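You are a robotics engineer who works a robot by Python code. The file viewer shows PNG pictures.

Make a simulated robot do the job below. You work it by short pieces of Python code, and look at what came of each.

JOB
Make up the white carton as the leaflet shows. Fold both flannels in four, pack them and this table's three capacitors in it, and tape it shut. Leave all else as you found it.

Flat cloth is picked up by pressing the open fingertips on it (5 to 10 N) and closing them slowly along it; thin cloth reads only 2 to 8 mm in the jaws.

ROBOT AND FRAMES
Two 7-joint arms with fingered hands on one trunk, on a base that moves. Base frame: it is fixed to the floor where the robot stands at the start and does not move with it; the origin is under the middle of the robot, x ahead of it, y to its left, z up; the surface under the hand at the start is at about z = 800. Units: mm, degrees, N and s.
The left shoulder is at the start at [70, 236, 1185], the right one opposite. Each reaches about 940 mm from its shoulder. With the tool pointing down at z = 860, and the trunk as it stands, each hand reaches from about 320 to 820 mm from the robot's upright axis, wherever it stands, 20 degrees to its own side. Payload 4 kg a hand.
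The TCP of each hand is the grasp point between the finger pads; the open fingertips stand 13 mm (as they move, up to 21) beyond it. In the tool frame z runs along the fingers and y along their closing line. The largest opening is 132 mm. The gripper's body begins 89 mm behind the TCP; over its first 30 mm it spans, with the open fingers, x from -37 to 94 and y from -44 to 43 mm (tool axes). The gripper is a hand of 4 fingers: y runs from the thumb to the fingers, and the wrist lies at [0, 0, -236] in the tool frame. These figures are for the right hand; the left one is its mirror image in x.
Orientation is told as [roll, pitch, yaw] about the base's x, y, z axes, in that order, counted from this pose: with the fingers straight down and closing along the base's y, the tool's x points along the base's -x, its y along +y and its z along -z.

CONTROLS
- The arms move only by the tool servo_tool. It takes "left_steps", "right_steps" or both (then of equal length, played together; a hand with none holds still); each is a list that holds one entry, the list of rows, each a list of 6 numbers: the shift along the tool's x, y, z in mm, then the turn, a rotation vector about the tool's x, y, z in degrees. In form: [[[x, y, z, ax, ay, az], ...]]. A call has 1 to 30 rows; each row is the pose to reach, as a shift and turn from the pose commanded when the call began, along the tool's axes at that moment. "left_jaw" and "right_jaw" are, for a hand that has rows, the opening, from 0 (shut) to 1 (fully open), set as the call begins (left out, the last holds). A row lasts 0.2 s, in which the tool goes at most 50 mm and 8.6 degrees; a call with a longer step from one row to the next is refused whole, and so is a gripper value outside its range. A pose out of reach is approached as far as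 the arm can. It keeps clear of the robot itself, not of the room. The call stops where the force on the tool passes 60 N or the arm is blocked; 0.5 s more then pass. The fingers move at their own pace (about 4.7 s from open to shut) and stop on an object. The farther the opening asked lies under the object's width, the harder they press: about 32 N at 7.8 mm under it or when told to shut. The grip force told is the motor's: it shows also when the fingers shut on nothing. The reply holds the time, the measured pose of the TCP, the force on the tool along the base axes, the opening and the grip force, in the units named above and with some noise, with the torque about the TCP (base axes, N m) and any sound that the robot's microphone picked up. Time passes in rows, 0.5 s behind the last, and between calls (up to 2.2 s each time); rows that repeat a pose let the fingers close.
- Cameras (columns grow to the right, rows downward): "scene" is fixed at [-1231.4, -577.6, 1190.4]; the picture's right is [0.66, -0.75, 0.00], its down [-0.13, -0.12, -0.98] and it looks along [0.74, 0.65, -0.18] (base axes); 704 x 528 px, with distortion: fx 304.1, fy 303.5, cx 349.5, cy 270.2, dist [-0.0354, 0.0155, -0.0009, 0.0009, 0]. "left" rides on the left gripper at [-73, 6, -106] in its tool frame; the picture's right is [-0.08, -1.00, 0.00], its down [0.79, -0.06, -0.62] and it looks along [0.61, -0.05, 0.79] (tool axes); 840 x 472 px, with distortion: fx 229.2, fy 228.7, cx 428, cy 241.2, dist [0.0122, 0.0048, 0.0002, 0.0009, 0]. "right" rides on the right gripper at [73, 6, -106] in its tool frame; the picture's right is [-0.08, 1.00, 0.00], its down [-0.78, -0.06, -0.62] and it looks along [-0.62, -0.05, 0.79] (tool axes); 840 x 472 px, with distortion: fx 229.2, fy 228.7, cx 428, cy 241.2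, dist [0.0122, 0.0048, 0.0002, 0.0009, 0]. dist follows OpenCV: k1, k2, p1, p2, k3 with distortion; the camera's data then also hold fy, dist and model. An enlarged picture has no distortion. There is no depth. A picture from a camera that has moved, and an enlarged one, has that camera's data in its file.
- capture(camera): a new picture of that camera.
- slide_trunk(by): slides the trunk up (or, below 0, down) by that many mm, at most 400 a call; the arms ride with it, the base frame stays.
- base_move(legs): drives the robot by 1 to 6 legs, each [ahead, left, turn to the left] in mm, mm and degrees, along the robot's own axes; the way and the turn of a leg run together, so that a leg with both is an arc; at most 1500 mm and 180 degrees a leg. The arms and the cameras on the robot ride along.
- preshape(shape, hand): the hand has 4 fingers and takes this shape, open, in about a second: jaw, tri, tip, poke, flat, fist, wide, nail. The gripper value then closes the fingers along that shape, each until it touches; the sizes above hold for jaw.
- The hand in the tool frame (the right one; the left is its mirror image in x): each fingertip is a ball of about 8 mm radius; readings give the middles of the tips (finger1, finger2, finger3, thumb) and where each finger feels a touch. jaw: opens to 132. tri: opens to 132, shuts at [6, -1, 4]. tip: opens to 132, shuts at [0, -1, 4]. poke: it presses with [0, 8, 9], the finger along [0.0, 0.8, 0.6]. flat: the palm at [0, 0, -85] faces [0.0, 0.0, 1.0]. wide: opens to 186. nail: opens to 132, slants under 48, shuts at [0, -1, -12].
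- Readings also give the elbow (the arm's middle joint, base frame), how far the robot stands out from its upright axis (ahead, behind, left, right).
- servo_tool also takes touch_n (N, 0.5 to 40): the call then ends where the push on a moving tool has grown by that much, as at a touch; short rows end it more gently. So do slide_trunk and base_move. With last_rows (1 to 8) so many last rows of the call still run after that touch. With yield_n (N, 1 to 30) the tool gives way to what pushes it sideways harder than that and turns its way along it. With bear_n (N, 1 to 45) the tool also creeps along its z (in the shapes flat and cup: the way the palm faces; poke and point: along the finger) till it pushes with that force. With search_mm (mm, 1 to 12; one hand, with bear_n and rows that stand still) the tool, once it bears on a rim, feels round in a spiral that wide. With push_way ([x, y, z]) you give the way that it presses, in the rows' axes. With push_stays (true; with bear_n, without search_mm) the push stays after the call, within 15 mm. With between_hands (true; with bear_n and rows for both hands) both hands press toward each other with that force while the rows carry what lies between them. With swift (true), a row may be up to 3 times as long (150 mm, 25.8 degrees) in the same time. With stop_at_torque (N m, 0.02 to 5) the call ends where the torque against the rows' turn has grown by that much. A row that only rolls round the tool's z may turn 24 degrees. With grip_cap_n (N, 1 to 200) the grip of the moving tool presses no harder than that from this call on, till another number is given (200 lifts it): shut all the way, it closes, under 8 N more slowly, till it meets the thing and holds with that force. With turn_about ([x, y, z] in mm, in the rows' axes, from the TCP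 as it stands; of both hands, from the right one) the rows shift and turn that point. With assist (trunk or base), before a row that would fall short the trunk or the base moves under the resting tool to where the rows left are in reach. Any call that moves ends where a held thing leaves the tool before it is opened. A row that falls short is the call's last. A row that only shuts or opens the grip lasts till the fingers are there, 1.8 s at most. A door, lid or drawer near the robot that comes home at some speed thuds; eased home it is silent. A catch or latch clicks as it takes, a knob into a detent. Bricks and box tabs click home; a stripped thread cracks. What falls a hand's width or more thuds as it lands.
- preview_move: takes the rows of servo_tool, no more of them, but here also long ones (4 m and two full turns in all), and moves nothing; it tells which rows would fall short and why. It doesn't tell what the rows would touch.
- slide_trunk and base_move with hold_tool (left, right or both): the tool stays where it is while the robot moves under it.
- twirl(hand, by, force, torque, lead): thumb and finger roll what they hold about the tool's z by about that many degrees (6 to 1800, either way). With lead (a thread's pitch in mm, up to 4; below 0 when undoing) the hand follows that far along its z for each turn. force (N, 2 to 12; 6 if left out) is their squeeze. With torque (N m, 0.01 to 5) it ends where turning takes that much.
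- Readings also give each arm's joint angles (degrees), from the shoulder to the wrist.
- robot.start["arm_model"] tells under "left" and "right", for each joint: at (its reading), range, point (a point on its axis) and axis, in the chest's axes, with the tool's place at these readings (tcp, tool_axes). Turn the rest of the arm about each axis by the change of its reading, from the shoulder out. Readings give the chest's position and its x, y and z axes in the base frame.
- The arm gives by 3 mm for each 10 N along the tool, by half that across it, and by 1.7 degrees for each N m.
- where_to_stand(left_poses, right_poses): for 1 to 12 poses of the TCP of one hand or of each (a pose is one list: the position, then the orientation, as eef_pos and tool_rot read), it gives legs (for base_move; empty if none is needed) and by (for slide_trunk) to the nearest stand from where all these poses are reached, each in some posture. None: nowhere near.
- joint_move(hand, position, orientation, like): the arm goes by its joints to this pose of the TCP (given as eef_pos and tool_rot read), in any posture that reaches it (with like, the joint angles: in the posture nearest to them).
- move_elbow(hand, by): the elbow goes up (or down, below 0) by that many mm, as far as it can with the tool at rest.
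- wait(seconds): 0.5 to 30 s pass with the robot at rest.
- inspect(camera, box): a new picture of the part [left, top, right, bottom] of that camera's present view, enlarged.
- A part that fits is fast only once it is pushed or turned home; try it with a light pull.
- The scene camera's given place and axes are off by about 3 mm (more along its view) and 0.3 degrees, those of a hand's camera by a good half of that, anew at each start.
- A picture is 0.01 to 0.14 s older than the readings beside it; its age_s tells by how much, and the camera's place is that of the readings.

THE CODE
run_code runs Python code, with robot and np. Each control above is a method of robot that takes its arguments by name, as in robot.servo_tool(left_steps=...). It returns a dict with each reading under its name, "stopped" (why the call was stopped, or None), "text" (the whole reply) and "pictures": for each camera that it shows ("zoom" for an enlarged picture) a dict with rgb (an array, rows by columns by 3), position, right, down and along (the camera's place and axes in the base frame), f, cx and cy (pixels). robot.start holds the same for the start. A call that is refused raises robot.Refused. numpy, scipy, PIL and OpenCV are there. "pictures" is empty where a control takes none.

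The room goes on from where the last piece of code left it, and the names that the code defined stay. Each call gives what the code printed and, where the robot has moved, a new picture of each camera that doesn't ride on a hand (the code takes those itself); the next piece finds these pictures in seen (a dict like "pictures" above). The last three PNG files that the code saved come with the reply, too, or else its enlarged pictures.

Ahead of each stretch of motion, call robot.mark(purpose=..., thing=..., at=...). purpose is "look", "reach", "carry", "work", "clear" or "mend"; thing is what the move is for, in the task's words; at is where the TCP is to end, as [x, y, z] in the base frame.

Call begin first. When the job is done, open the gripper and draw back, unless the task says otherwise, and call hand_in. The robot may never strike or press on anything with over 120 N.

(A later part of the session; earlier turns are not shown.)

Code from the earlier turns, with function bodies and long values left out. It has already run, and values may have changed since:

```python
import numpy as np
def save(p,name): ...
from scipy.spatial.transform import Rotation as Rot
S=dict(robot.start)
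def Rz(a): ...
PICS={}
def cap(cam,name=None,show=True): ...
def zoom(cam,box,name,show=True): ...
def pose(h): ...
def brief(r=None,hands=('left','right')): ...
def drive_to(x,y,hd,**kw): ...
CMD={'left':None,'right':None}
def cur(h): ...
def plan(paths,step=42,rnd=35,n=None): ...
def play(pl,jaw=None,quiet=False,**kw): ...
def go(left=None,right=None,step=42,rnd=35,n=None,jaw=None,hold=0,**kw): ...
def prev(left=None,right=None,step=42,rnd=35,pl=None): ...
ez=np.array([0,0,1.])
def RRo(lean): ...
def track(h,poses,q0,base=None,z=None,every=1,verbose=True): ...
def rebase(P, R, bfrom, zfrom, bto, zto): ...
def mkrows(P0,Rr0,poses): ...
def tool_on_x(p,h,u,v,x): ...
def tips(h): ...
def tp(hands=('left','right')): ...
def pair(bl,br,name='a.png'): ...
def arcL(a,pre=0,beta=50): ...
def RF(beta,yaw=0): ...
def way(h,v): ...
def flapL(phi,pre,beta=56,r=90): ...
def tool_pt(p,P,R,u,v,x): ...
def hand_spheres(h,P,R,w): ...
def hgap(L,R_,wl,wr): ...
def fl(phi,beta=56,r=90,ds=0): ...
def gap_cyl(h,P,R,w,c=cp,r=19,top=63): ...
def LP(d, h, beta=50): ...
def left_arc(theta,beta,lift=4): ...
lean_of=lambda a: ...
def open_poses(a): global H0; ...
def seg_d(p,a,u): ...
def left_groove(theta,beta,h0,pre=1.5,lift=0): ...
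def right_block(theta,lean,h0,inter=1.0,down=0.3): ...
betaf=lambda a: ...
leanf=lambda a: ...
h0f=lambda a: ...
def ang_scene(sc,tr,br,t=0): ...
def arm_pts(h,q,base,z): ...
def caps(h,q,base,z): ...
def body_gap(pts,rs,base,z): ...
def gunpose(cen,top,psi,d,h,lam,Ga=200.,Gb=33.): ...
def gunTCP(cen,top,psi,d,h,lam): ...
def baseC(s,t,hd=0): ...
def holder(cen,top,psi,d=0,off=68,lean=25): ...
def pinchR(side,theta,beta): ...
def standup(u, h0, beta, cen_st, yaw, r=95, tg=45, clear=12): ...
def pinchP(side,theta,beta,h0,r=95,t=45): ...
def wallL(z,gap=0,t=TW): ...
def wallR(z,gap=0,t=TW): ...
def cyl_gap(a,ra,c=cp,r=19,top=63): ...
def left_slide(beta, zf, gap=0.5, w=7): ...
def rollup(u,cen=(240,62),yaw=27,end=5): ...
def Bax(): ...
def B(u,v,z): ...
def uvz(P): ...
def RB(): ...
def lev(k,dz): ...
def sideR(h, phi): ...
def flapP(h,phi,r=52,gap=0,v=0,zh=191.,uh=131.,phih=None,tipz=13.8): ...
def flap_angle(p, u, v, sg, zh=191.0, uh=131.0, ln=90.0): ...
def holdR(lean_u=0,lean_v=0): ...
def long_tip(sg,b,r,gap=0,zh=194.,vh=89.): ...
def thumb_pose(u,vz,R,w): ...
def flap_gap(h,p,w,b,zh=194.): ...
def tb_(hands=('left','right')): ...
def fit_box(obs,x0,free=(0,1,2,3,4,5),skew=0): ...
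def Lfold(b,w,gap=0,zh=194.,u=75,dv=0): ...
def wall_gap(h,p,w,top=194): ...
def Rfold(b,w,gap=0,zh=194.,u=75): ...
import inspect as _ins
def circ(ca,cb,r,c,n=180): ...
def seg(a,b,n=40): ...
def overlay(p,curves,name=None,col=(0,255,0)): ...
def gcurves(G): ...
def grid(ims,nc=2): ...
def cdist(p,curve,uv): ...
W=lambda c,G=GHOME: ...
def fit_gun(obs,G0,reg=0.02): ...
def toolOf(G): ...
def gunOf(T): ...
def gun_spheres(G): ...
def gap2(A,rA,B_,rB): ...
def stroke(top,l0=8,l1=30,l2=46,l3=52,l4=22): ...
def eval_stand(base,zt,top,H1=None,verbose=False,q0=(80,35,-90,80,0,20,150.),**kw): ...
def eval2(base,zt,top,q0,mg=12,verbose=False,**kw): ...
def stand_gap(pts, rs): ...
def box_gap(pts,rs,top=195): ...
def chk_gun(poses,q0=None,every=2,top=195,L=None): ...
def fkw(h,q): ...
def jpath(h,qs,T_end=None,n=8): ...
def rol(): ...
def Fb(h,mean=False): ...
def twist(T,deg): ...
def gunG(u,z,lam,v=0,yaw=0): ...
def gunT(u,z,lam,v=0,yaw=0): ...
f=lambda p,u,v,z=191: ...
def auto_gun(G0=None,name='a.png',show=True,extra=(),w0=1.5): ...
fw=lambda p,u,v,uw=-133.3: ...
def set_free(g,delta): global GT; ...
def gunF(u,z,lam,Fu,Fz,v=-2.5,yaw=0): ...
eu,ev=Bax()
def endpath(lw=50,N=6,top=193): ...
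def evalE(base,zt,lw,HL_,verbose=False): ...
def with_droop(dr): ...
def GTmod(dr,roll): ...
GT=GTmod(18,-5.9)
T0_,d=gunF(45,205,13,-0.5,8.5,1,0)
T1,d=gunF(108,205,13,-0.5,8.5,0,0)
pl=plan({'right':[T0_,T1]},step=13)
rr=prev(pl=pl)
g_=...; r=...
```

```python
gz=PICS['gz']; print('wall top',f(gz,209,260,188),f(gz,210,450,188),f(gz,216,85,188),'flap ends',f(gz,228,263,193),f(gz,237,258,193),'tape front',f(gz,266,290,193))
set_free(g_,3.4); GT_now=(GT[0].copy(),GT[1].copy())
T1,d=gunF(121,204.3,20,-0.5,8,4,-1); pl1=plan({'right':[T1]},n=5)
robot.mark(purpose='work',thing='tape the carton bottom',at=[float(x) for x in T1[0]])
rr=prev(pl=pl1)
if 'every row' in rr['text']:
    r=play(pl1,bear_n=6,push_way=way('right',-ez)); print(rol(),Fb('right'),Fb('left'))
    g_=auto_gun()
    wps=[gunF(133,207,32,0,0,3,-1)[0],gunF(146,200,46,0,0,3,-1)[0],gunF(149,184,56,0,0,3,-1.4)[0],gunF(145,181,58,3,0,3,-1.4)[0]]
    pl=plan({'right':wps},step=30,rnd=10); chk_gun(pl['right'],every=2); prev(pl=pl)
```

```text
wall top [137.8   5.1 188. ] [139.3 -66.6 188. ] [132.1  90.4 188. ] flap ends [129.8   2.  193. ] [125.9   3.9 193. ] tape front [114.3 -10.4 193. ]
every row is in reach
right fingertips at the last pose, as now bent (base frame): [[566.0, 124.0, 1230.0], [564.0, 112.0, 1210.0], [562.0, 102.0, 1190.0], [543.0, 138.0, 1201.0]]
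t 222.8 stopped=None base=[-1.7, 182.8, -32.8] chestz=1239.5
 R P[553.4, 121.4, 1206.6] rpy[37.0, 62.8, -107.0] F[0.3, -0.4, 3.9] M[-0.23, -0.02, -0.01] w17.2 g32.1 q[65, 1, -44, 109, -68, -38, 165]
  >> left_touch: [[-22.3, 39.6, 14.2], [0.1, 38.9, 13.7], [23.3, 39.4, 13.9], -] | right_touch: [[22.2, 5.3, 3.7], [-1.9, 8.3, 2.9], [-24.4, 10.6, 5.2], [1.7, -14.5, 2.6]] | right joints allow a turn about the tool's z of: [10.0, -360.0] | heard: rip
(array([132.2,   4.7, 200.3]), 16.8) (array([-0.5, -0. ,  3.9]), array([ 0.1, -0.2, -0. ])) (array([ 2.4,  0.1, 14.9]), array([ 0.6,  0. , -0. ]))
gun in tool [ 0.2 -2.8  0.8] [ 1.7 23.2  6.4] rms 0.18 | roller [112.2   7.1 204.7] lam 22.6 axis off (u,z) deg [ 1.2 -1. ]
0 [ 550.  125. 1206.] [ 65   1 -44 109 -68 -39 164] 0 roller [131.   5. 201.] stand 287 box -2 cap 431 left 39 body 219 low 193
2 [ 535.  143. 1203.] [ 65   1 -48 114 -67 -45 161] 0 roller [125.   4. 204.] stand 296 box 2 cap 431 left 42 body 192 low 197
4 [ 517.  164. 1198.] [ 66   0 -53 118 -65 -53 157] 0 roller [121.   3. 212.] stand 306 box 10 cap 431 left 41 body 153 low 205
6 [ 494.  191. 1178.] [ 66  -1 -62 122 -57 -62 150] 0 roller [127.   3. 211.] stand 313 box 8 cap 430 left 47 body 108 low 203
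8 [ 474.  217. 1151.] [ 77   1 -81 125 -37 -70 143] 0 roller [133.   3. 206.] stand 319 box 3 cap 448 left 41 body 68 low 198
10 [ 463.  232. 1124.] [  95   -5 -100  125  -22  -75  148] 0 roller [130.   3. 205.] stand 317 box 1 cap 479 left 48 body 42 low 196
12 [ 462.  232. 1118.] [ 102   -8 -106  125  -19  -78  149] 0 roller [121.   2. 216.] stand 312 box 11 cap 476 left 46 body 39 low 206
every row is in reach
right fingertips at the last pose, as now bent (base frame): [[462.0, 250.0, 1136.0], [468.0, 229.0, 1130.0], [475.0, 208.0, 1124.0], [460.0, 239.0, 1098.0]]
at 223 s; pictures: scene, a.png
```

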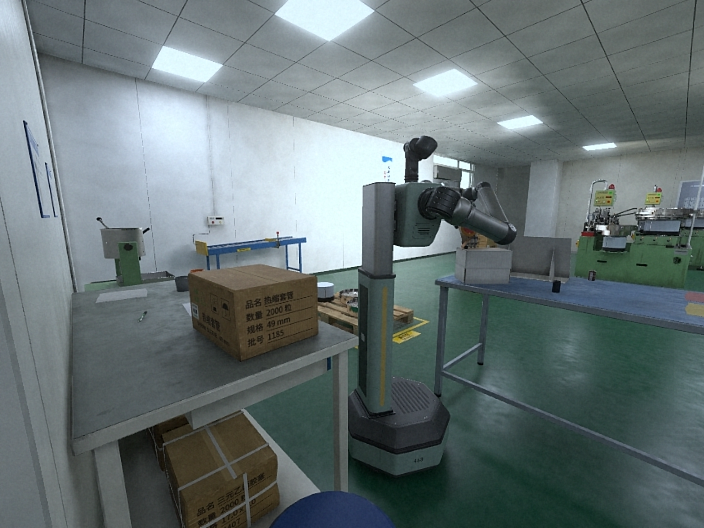

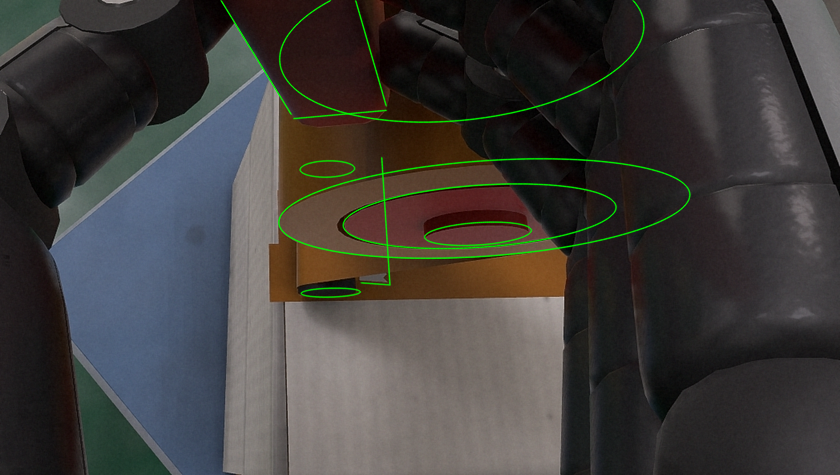

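```python
set_free(g_,5.6); GT_now=(GT[0].copy(),GT[1].copy())
wps=[gunF(138,206,32,0,0,3,-1)[0],gunF(153,198,46,0,0,3,-1)[0],gunF(156,180,57,0,0,3,-1.4)[0]]
pl=plan({'right':wps},step=30,rnd=10); rr=prev(pl=pl)
if 'every row' in rr['text']:
    robot.mark(purpose='work',thing='tape down the end wall',at=[float(x) for x in wps[-1][0]])
    r=play(pl); print(rol(),Fb('right'),Fb('left')); print(S['right_fingertips'])
    g_=auto_gun(G0=(pose('right')[0],pose('right')[1]@GT[1]@Rz(-4))); zoom('scene',[435,225,510,290],'sb')
```

```text
every row is in reach
right fingertips at the last pose, as now bent (base frame): [[459.0, 254.0, 1139.0], [464.0, 234.0, 1131.0], [470.0, 213.0, 1122.0], [453.0, 246.0, 1101.0]]
t 225.6 stopped=None base=[-1.7, 182.8, -32.8] chestz=1239.7
 R P[456.7, 239.0, 1120.0] rpy[76.7, 26.7, -77.5] F[-0.1, 0.1, -2.8] M[0.2, 0.44, -0.04] w17.2 g32.1 q[86, -5, -93, 125, -34, -77, 149]
  >> left_touch: [[-24.4, 39.2, 13.9], [-1.3, 39.1, 13.9], [22.0, 38.5, 15.2], -] | right_touch: [[22.5, 8.2, 4.8], [0.1, 8.1, 4.3], [-22.6, 7.2, 3.8], [-0.3, -14.4, 4.7]] | right joints allow a turn about the tool's z of: [130.0, -110.0]
(array([147. ,   2.1, 192.2]), 61.4) (array([ 0.1, -0. , -2.8]), array([ 0.2,  0.4, -0. ])) (array([ 2.8, -0.7, 15.6]), array([ 0.6, -0. , -0. ]))
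[[22.7, 14.0, 5.4], [0.2, 12.7, 3.8], [-22.7, 13.5, 5.7], [0.1, -19.4, 2.7]]
Traceback (most recent call last):
  File "code159", line 7, in <module>
    g_=auto_gun(G0=(pose('right')[0],pose('right')[1]@GT[1]@Rz(-4))); zoom('scene',[435,225,510,290],'sb')
  File "code139", line 26, in auto_gun
    s=least_squares(f,np.zeros(6),jac='3-point'); G=mk_(s.x)
  File "code139", line 25, in f
    return np.r_[np.concatenate([cdist(p,W(GM[k],G),uv) for p,k,uv in obs]),0.25*(X.min(0)-hx[:,0]),0.25*(X.max(0)-hx[:,1]),w0*(G[0]-o0)*.3]
                                                                                           ~~^^^^^
IndexError: too many indices for array: array is 1-dimensional, but 2 were indexed
at 226 s; pictures: scene, 475_zoom.png
```

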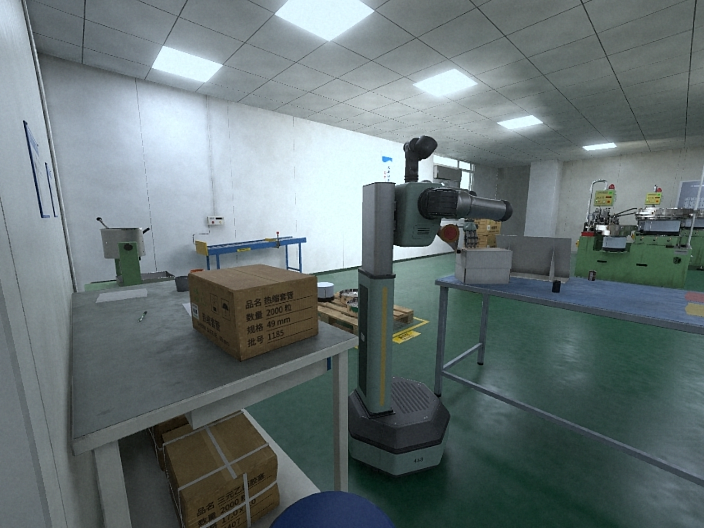

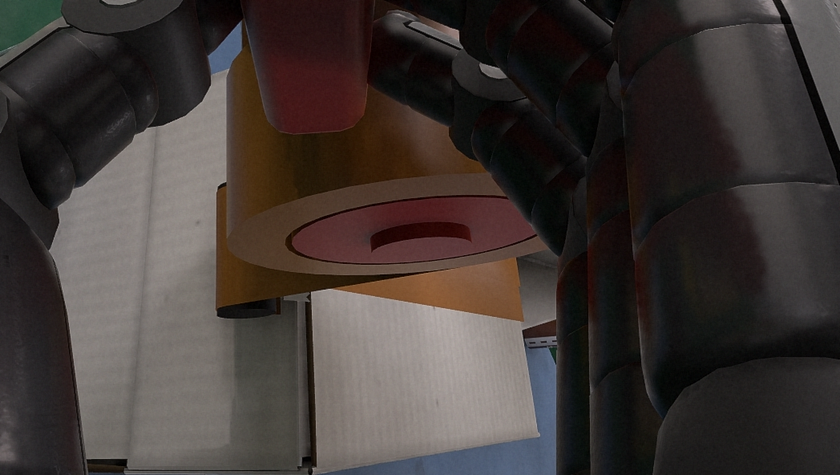

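```python
src=_ins.getsource(auto_gun).replace("m=(r_>1.5*g_)&(r_>34)&(g_<1.22*b_+4)","m=(r_>1.5*g_)&(r_>(34 if kind=='disc' else 20))&(g_<1.22*b_+4)").replace("hx=np.array([(np.where(mk[y])[0].min()-.5,np.where(mk[y])[0].max()+.5) for y in ys])","hx=np.array([(np.where(mk[y])[0].min()-.5,np.where(mk[y])[0].max()+.5) for y in ys]).reshape(-1,2)")
exec(src)
g_=auto_gun(G0=(pose('right')[0],pose('right')[1]@GT[1]@Rz(-4))); zoom('scene',[435,225,510,290],'sb'); save(PICS['gh'],'r.png')
```

```text
gun in tool [-0.5 -1.9  0.8] [-2.8 21.7 -2.5] rms 0.19 | roller [155.5  -5.5 181.5] lam 57.4 axis off (u,z) deg [1.4 3.3]
at 226 s; pictures: a.png, sb.png, r.png
```

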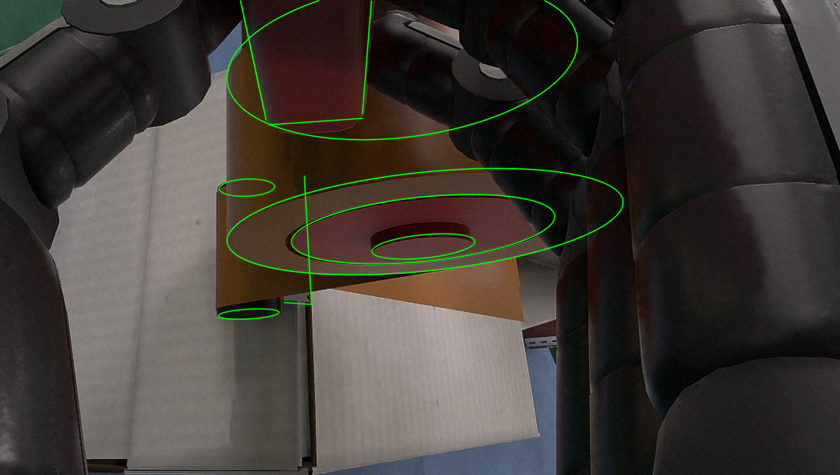

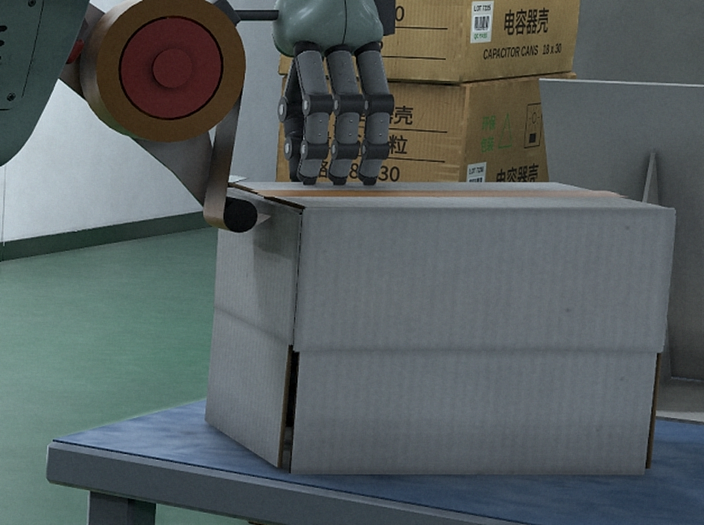

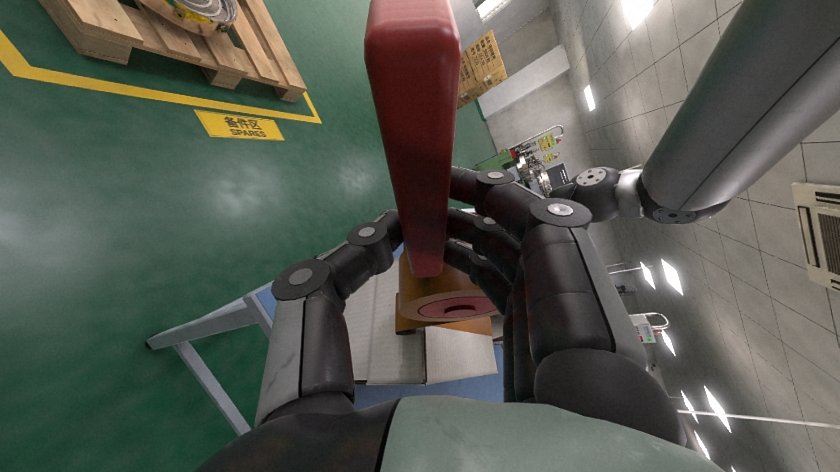

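```python
set_free(g_,-3.5); GT_now=(GT[0].copy(),GT[1].copy())
for lw in (60,68):
    wps=[gunF(149.5,181,lw-3,0.5,0,2,-1.4)[0],gunF(149.5,180,lw,6,0,2,-1.4)[0],gunF(149.5,141,lw,6,0,2,-1.4)[0]]
    print(lw,gunF(149.5,180,lw,6,0,2,-1.4)[1]); pl=plan({'right':wps},step=25,rnd=6); chk_gun(pl['right'],every=3); prev(pl=pl)
```

```text
60 -17.410253750981564
0 [ 459.  236. 1120.] [  95   -6 -100  125  -27  -77  154] 0 roller [140.  -2. 196.] stand 326 box -3 cap 482 left 46 body 36 low 187
3 [ 458.  237. 1115.] [ 109  -13 -110  124  -21  -81  160] 0 roller [123.   1. 220.] stand 316 box 15 cap 479 left 49 body 31 low 210
6 [ 456.  239. 1080.] [ 111  -20 -117  122  -20  -86  162] 4 roller [118.   1. 203.] stand 309 box -2 cap 469 left 46 body 25 low 193
7 [ 456.  239. 1072.] [ 109  -20 -117  121  -21  -86  161] 7 roller [118.   1. 196.] stand 308 box -10 cap 467 left 48 body 24 low 185
every row is in reach
right fingertips at the last pose, as now bent (base frame): [[454.0, 259.0, 1091.0], [459.0, 237.0, 1085.0], [466.0, 216.0, 1079.0], [454.0, 244.0, 1053.0]]
68 -15.470422023712835
0 [ 456.  239. 1117.] [ 93  -6 -98 125 -29 -77 153] 0 roller [143.  -4. 195.] stand 329 box -2 cap 483 left 46 body 32 low 186
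3 [ 448.  248. 1096.] [ 108  -17 -112  123  -24  -85  162] 0 roller [135.   2. 206.] stand 323 box 3 cap 484 left 58 body 16 low 196
6 [ 445.  252. 1073.] [ 101  -20 -112  121  -35  -90  160] 14 roller [127.   1. 218.] stand 320 box 11 cap 482 left 53 body 5 low 206
8 [ 445.  252. 1048.] [  98  -20 -113  120  -36  -90  159] 26 roller [127.   1. 193.] stand 316 box -13 cap 475 left 55 body 2 low 181
right hand would fall short: row 7, 8, 9 (row 7: the arm would meet the robot's body; short by 14.0 mm and 2.0 degrees; the last pose is in reach with the trunk moved by -50.0 mm; with assist the robot looks for a place from which the rows are in reach)
right fingertips at the last pose, as now bent (base frame): [[442.0, 273.0, 1066.0], [447.0, 251.0, 1061.0], [455.0, 230.0, 1058.0], [444.0, 255.0, 1029.0]]
at 226 s; pictures: scene
```

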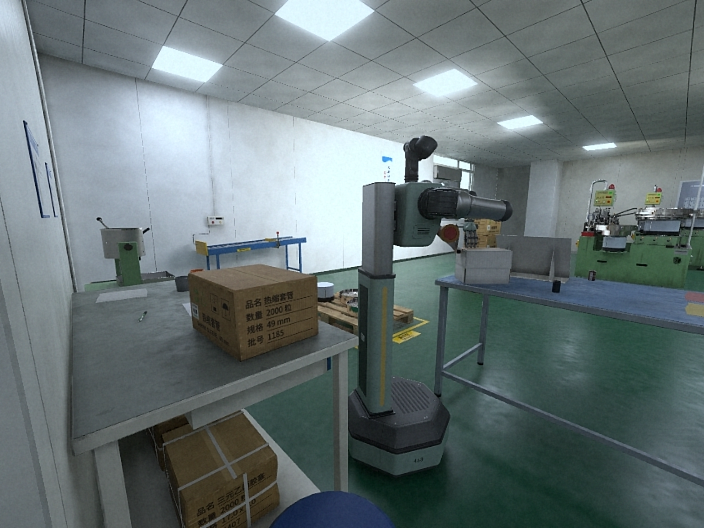

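```python
wps=[gunF(149.5,177,58,0.5,0,2,-1.4)[0],gunF(149.5,175,60,5.6,0,2,-1.4)[0]]
robot.mark(purpose='work',thing='tape down the end wall',at=[float(x) for x in wps[-1][0]])
r=go(right=wps,step=16,rnd=6); print(rol(),Fb('right'),Fb('left')); print(S['right_fingertips'])
g_=auto_gun(G0=(pose('right')[0],pose('right')[1]@GT[1]@Rz(-15))); zoom('scene',[440,235,490,280],'sb'); save(PICS['gh'],'r.png')
```

```text
t 227.6 stopped=None base=[-1.7, 182.8, -32.8] chestz=1240.0
 R P[453.9, 240.7, 1105.8] rpy[85.9, 15.0, -73.8] F[-2.4, 3.1, -2.6] M[0.56, 0.71, -0.04] w17.6 g32.2 q[109, -16, -113, 124, -15, -84, 153]
  >> left_touch: [[-23.4, 38.9, 14.3], [-0.2, 39.2, 14.4], [23.0, 38.8, 14.1], -] | right_touch: [[25.0, 11.9, 4.8], [0.8, 8.9, 4.8], [-22.7, 4.6, 2.5], [-1.3, -14.7, 4.1]] | right joints allow a turn about the tool's z of: [60.0, -130.0] | heard: rip
(array([123.3,   0.1, 221.2]), 75.1) (array([ 3.9,  0.2, -2.6]), array([ 0.2,  0.9, -0. ])) (array([ 2. , -0.4, 14.6]), array([0.6, 0. , 0. ]))
[[23.2, 16.9, 5.3], [-0.3, 14.0, 4.7], [-22.8, 11.3, 4.2], [0.1, -19.4, 2.7]]
gun in tool [-2.9 -1.5  2.7] [ -6.1  21.6 -10.9] rms 0.5 | roller [142.6   0.3 182.2] lam 62.8 axis off (u,z) deg [0.7 1.8]
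at 228 s; pictures: scene, a.png, sb.png, r.png
```

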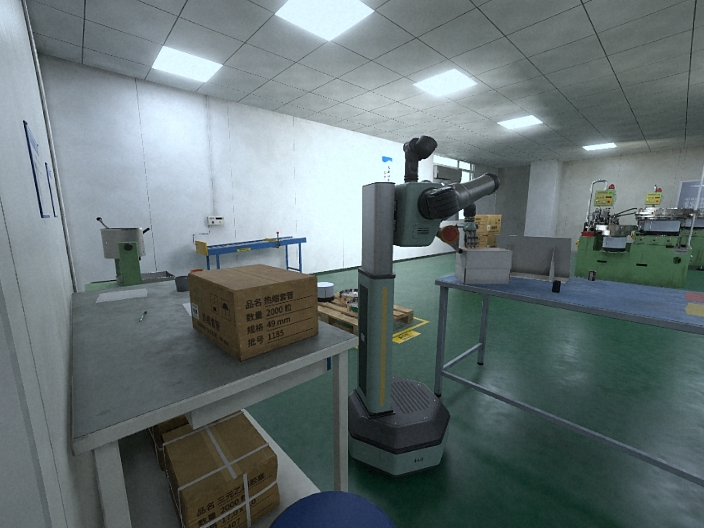

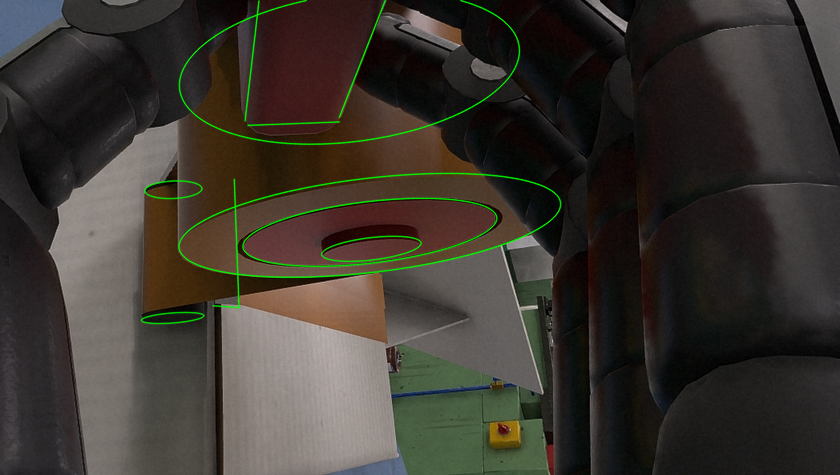

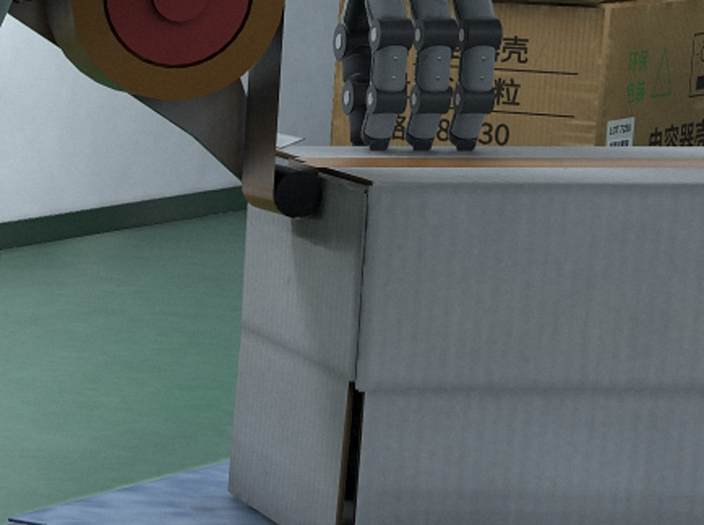

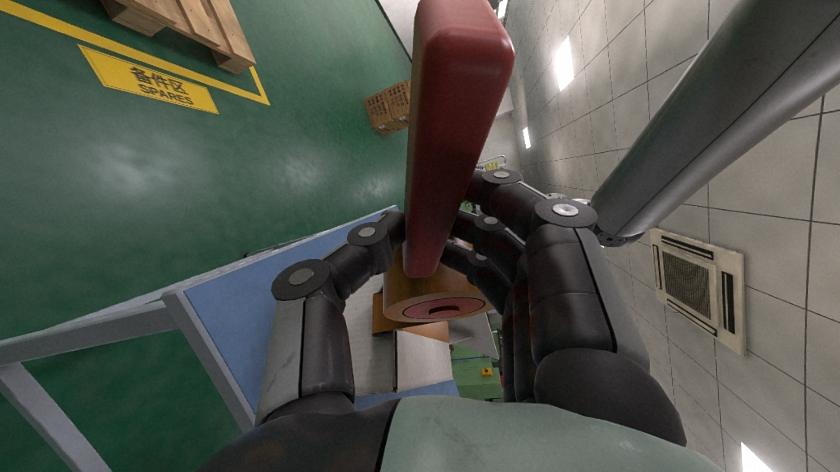

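```python
T=cur('right'); wps=[(T[0]-eu*4.5-ez*9,T[1]),(T[0]-eu*4.5-ez*44,T[1])]; rr=prev(right=wps)
if 'every row' in rr['text']:
    robot.mark(purpose='work',thing='tape down the end wall',at=[float(x) for x in wps[-1][0]])
    r=go(right=wps,step=10,rnd=6); print(rol(),Fb('right'),Fb('left')); print(S['right_fingertips'])
    g_=auto_gun(G0=(pose('right')[0],pose('right')[1]@GT[1]@Rz(-15))); zoom('scene',[440,235,490,280],'sb')
```

```text
right hand would fall short: row 2 (row 2: the arm would meet the robot's body; short by 14.0 mm and 0.0 degrees; the last pose is in reach with the trunk moved by -50.0 mm; with assist the robot looks for a place from which the rows are in reach)
right fingertips at the last pose, as now bent (base frame): [[458.0, 255.0, 1084.0], [463.0, 234.0, 1075.0], [468.0, 213.0, 1067.0], [457.0, 240.0, 1043.0]]
at 228 s; pictures: scene
```

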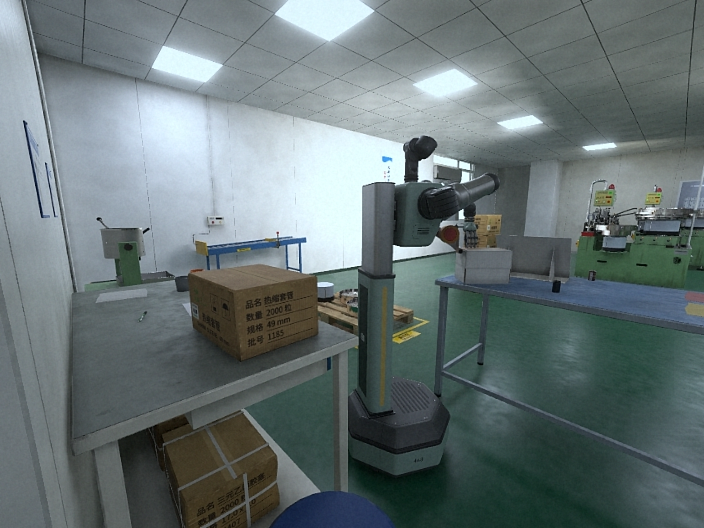

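```python
print('now model',gunF(144.5,182,62,3.9,0,0,-1.4)[0][0],pose('right')[0],np.degrees(Rot.from_matrix(gunF(144.5,182,62,3.9,0,0,-1.4)[0][1].T@pose('right')[1]).as_rotvec()))
for lw in (57,54,51):
    wps=[gunF(144.5,172,60,4.8,0,1,-1.4)[0],gunF(144.5,140,lw,4.8,0,1,-1.4)[0]]
    pl=plan({'right':wps},step=10,rnd=6); print(lw,len(pl['right']),wps[-1][0]); rr=prev(pl=pl)
    if 'every row' in rr['text']: break
```

```text
now model [ 454.6  237.6 1107.6] [ 453.9  240.7 1105.8] [ 0.2 -0.2 -0.2]
57 5 [ 462.7  229.2 1079.7]
every row is in reach
right fingertips at the last pose, as now bent (base frame): [[463.0, 247.0, 1102.0], [468.0, 226.0, 1092.0], [472.0, 206.0, 1082.0], [460.0, 235.0, 1060.0]]
at 228 s; pictures: scene
```

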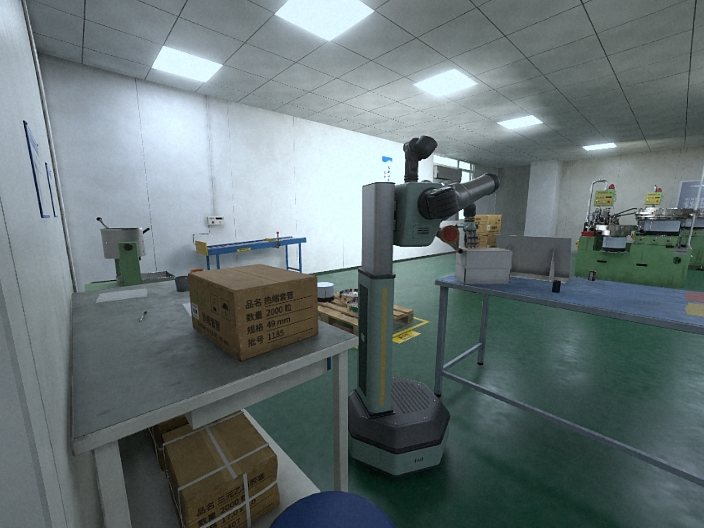

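```python
wps=[gunF(146.5,171,60,4.8,0,1,-1.4)[0],gunF(146.5,139,56,4.8,0,1,-1.4)[0]]
pl=plan({'right':wps},n=6,rnd=6); rr=prev(pl=pl)
if 'every row' in rr['text']:
    robot.mark(purpose='work',thing='tape down the end wall',at=[float(x) for x in wps[-1][0]])
    r=play(pl); print(rol(),Fb('right'),Fb('left')); print(S['right_fingertips'])
    g_=auto_gun(G0=(pose('right')[0],pose('right')[1]@GT[1]@Rz(-15))); zoom('scene',[440,235,490,280],'sb')
```

```text
every row is in reach
right fingertips at the last pose, as now bent (base frame): [[464.0, 246.0, 1104.0], [468.0, 226.0, 1094.0], [473.0, 205.0, 1084.0], [460.0, 235.0, 1062.0]]
t 229.1 stopped=None base=[-1.7, 182.8, -32.8] chestz=1240.0
 R P[460.3, 230.4, 1080.7] rpy[83.9, 19.4, -74.3] F[-1.9, 2.3, -2.7] M[0.55, 0.75, -0.04] w17.6 g32.0 q[113, -18, -119, 123, -10, -82, 161]
  >> left_touch: [[-23.2, 39.2, 13.7], [-0.6, 39.1, 14.9], [21.6, 39.1, 14.6], -] | right_touch: [[23.7, 11.9, 5.0], [1.0, 8.7, 3.9], [-22.6, 5.5, 3.9], [-0.6, -14.3, 4.2]] | right joints allow a turn about the tool's z of: [60.0, -100.0]
(array([119.2,  -1.3, 180.4]), 70.3) (array([ 3. ,  0. , -2.7]), array([ 0.2,  0.9, -0. ])) (array([ 2. , -0.3, 15.3]), array([ 0.7, -0.1,  0. ]))
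[[23.2, 16.9, 5.3], [-0.3, 14.0, 4.7], [-22.8, 11.3, 4.2], [0.1, -19.4, 2.7]]
gun in tool [-3.7 -1.3  3.7] [ -6.5  21.4 -11.2] rms 0.64 | roller [141.5  -1.5 141.9] lam 57.6 axis off (u,z) deg [0.5 2.2]
at 229 s; pictures: scene, a.png, sb.png
```

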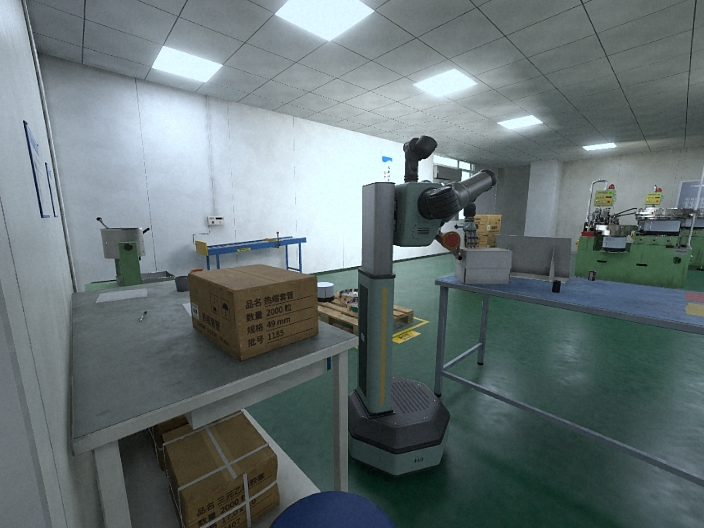

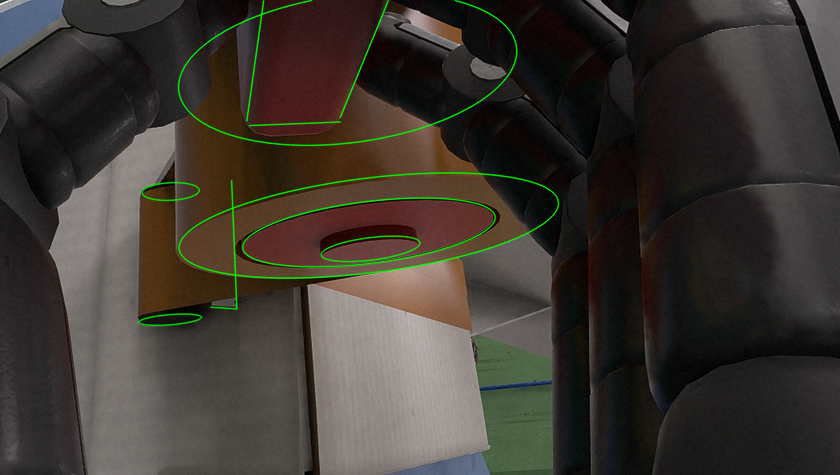

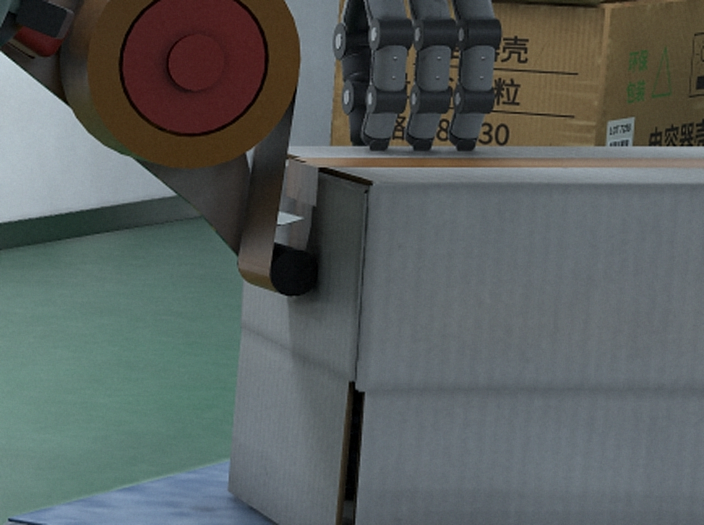

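```python
T=cur('right'); wps=[(T[0]+ez*20,T[1]),(T[0]+ez*33-eu*12,T[1])]; pl=plan({'right':wps},n=5,rnd=6); rr=prev(pl=pl)
if 'every row' in rr['text']:
    robot.mark(purpose='mend',thing='press the tape on the end wall',at=[float(x) for x in wps[-1][0]])
    r=play(pl); print(rol(),Fb('right'),Fb('left')); print(S['right_fingertips'])
    g_=auto_gun(G0=(pose('right')[0],pose('right')[1]@GT[1]@Rz(-16))); zoom('scene',[440,235,490,280],'sb')
```

```text
every row is in reach
right fingertips at the last pose, as now bent (base frame): [[472.0, 237.0, 1137.0], [476.0, 216.0, 1127.0], [481.0, 196.0, 1117.0], [468.0, 225.0, 1095.0]]
t 230.6 stopped=None base=[-1.7, 182.8, -32.8] chestz=1239.1
 R P[468.8, 221.4, 1112.8] rpy[83.6, 19.8, -74.4] F[-2.5, 3.0, -3.6] M[0.71, 0.83, -0.11] w17.2 g32.0 q[110, -10, -114, 125, -6, -78, 150]
  >> left_touch: [[-24.3, 39.0, 14.0], [-0.7, 39.4, 13.9], [22.0, 39.4, 14.0], -] | right_touch: [[23.6, 13.7, 4.6], [1.1, 8.9, 3.8], [-21.9, 4.7, 2.7], [-0.6, -13.9, 3.5]] | right joints allow a turn about the tool's z of: [150.0, -100.0] | heard: rip
(array([107.7,  -0.8, 211. ]), 69.8) (array([ 3.9,  0. , -3.6]), array([ 0.2,  1.1, -0.1])) (array([ 0.2, -1.2, 13.9]), array([0.6, 0. , 0.1]))
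[[22.7, 18.6, 6.1], [-0.3, 14.0, 4.7], [-22.4, 10.8, 4.9], [0.1, -19.4, 2.7]]
gun in tool [-6.1 -0.7  6.9] [ -9.9  21.7 -16.1] rms 1.28 | roller [140.5  -0.1 158.2] lam 51.7 axis off (u,z) deg [-1.3  4.1]
at 231 s; pictures: scene, a.png, sb.png
```

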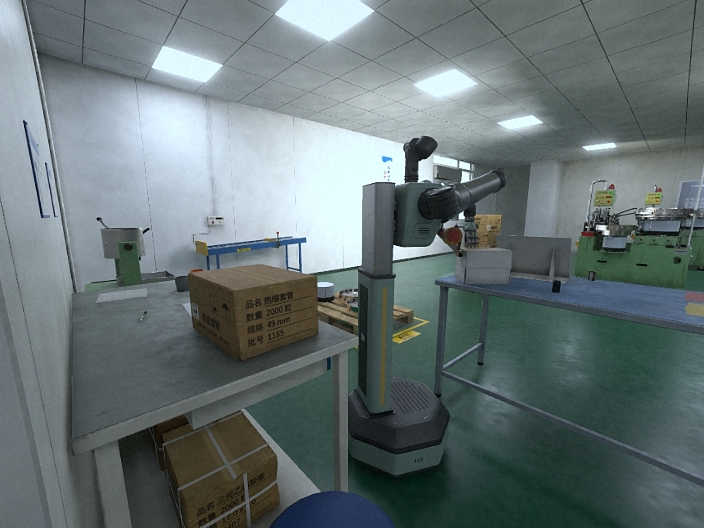

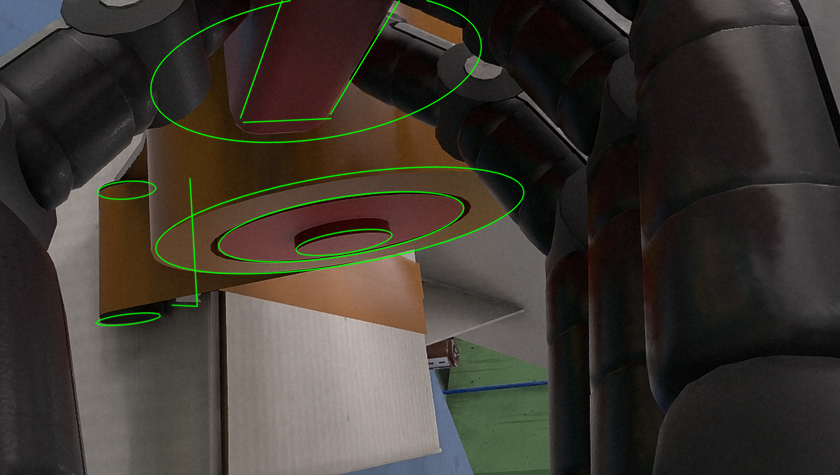

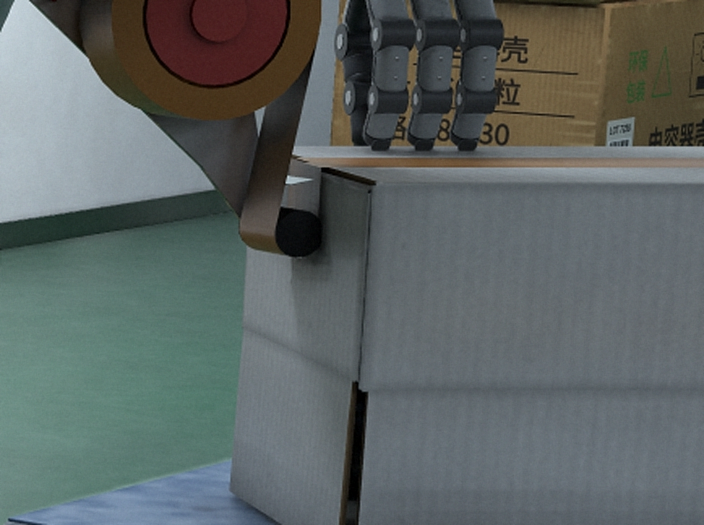

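```python
T=cur('right'); wps=[(T[0]-ez*16-eu*4,T[1])]; pl=plan({'right':wps},n=4); rr=prev(pl=pl)
if 'every row' in rr['text']:
    robot.mark(purpose='work',thing='tape down the end wall',at=[float(x) for x in wps[-1][0]])
    r=play(pl); print(rol(),Fb('right'),Fb('left')); print(S['right_fingertips'])
    g_=auto_gun(G0=(pose('right')[0],pose('right')[1]@GT[1]@Rz(-18)),w0=6); zoom('scene',[440,235,490,280],'sb')
```

```text
every row is in reach
right fingertips at the last pose, as now bent (base frame): [[475.0, 233.0, 1123.0], [479.0, 213.0, 1111.0], [484.0, 193.0, 1100.0], [471.0, 222.0, 1079.0]]
t 231.9 stopped=None base=[-1.7, 182.8, -32.8] chestz=1239.2
 R P[470.2, 219.0, 1097.6] rpy[83.6, 20.0, -74.3] F[-3.8, 4.8, -2.3] M[0.81, 0.95, -0.13] w17.6 g31.9 q[114, -14, -119, 124, -2, -79, 154]
  >> left_touch: [[-23.0, 39.0, 14.4], [0.4, 37.6, 14.1], [22.2, 39.0, 15.2], -] | right_touch: [[23.9, 13.6, 5.5], [0.3, 10.6, 4.3], [-22.6, 4.4, 2.9], [-1.7, -14.6, 4.6]] | right joints allow a turn about the tool's z of: [150.0, -90.0] | heard: rip
(array([105.3,  -0.8, 195.2]), 69.6) (array([ 6.1,  0.2, -2.3]), array([ 0.2,  1.2, -0.1])) (array([ 1. , -0.2, 16.1]), array([0.7, 0.2, 0. ]))
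[[22.7, 18.6, 6.1], [-0.3, 14.0, 4.7], [-22.4, 10.8, 4.9], [0.1, -19.4, 2.7]]
gun in tool [-0.6 -0.8  1.5] [-10.6  22.9 -16.5] rms 1.58 | roller [146.6   0.7 143.3] lam 51.0 axis off (u,z) deg [-2.7  3.8]
at 232 s; pictures: scene, a.png, sb.png
```

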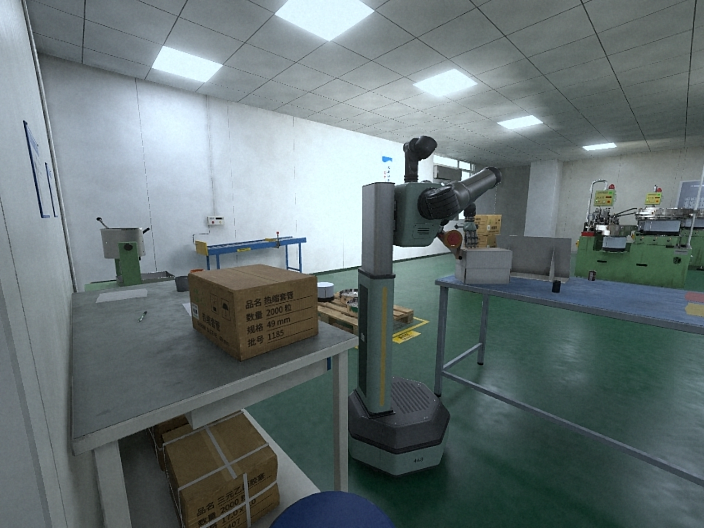

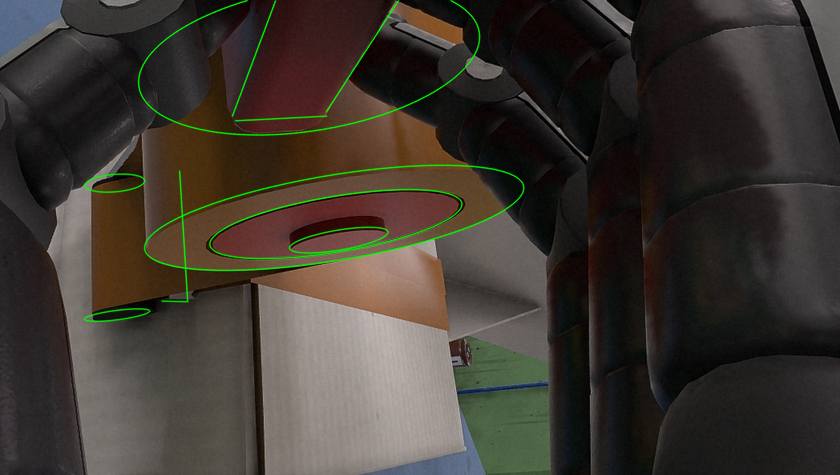

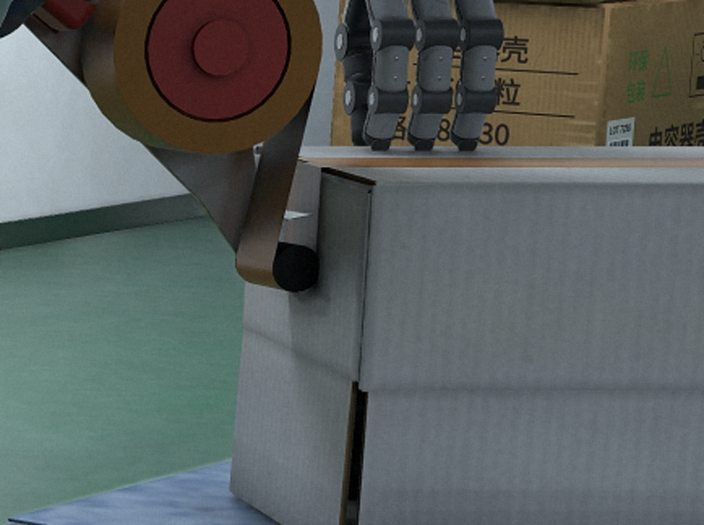

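```python
wps=[gunF(146.5,126,48,3,0,1,-1.4)[0],gunF(149,124,33,4.2,0,1,-1.4)[0]]
pl=plan({'right':wps},step=22,rnd=8); chk_gun(pl['right'],every=3); rr=prev(pl=pl)
if 'every row' in rr['text']:
    robot.mark(purpose='work',thing='cut the tape',at=[float(x) for x in wps[-1][0]])
    r=play(pl); print(rol(),Fb('right'),Fb('left')); print(S['right_fingertips'])
    g_=auto_gun(G0=(pose('right')[0],pose('right')[1]@GT[1]@Rz(-14)),w0=6); zoom('scene',[440,235,490,280],'sb')
```

```text
0 [ 474.  216. 1097.] [ 117  -15 -121  123   -1  -78  156] 0 roller [ 99.   0. 197.] stand 293 box -7 cap 452 left 37 body 57 low 188
3 [ 477.  211. 1089.] [ 113  -11 -120  123    1  -73  158] 0 roller [114.   0. 159.] stand 300 box -23 cap 452 left 54 body 67 low 151
6 [ 501.  181. 1112.] [ 110    0 -114  123   -5  -61  163] 0 roller [101.  -0. 155.] stand 288 box -30 cap 439 left 43 body 110 low 148
7 [ 504.  178. 1115.] [ 110    1 -114  123   -6  -60  164] 0 roller [100.  -0. 155.] stand 286 box -30 cap 438 left 41 body 116 low 148
every row is in reach
right fingertips at the last pose, as now bent (base frame): [[512.0, 186.0, 1141.0], [513.0, 171.0, 1123.0], [514.0, 155.0, 1106.0], [498.0, 188.0, 1098.0]]
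t 234.0 stopped=None base=[-1.7, 182.8, -32.8] chestz=1239.4
 R P[500.5, 180.0, 1114.7] rpy[72.7, 39.7, -80.0] F[-4.9, 6.2, 1.9] M[0.44, 0.67, -0.16] w18.0 g32.1 q[93, 7, -102, 124, -10, -61, 148]
  >> left_touch: [[-23.8, 40.2, 13.4], [0.0, 39.4, 14.5], [21.0, 39.3, 13.9], -] | right_touch: [[24.0, 11.6, 4.0], [0.9, 9.8, 3.4], [-21.9, 5.1, 4.5], [-0.7, -15.2, 4.3]] | right joints allow a turn about the tool's z of: [110.0, -100.0]
(array([107.5,  -1.9, 152.1]), 47.8) (array([7.9, 0.3, 1.9]), array([ 0.2,  0.8, -0.2])) (array([-2.2, -1. , 15.1]), array([0.6, 0. , 0.2]))
[[23.4, 17.0, 4.6], [-0.3, 14.0, 4.7], [-22.4, 10.8, 4.9], [0.1, -19.4, 2.7]]
gun in tool [-0.5 -1.6  1. ] [ -7.5  23.3 -12.5] rms 1.0 | roller [150.7   3.2 125.4] lam 33.7 axis off (u,z) deg [-2.1  0.6]
at 234 s; pictures: scene, a.png, sb.png
```

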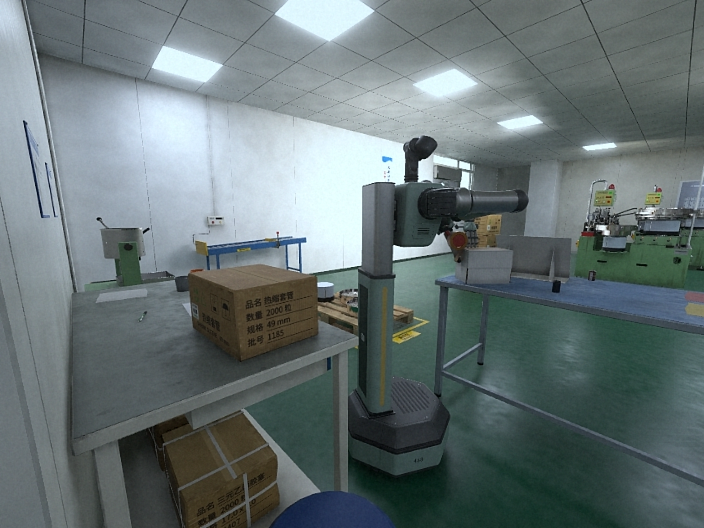

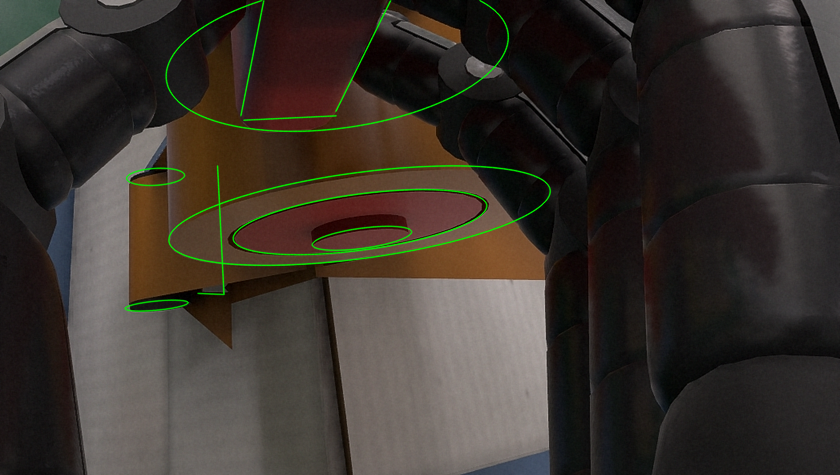

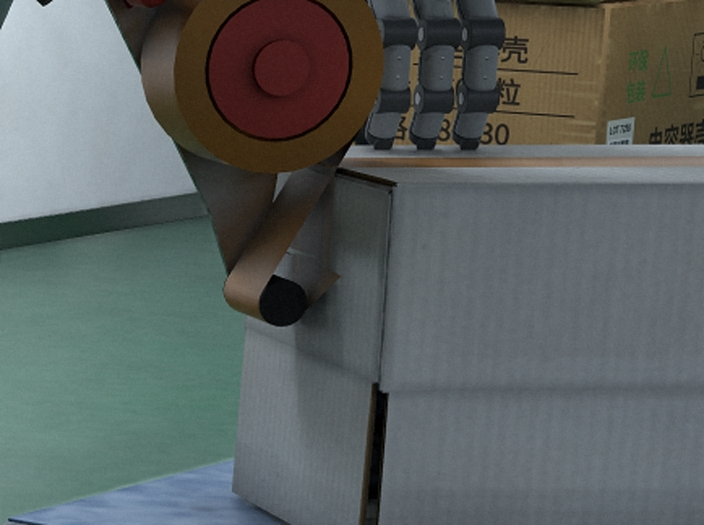

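```python
cap('left','l40'); zoom('scene',[445,236,475,266],'sb'); zoom('right',[375,285,465,335],'g9')
```

```text
at 234 s; pictures: l40.png, sb.png, g9.png
```

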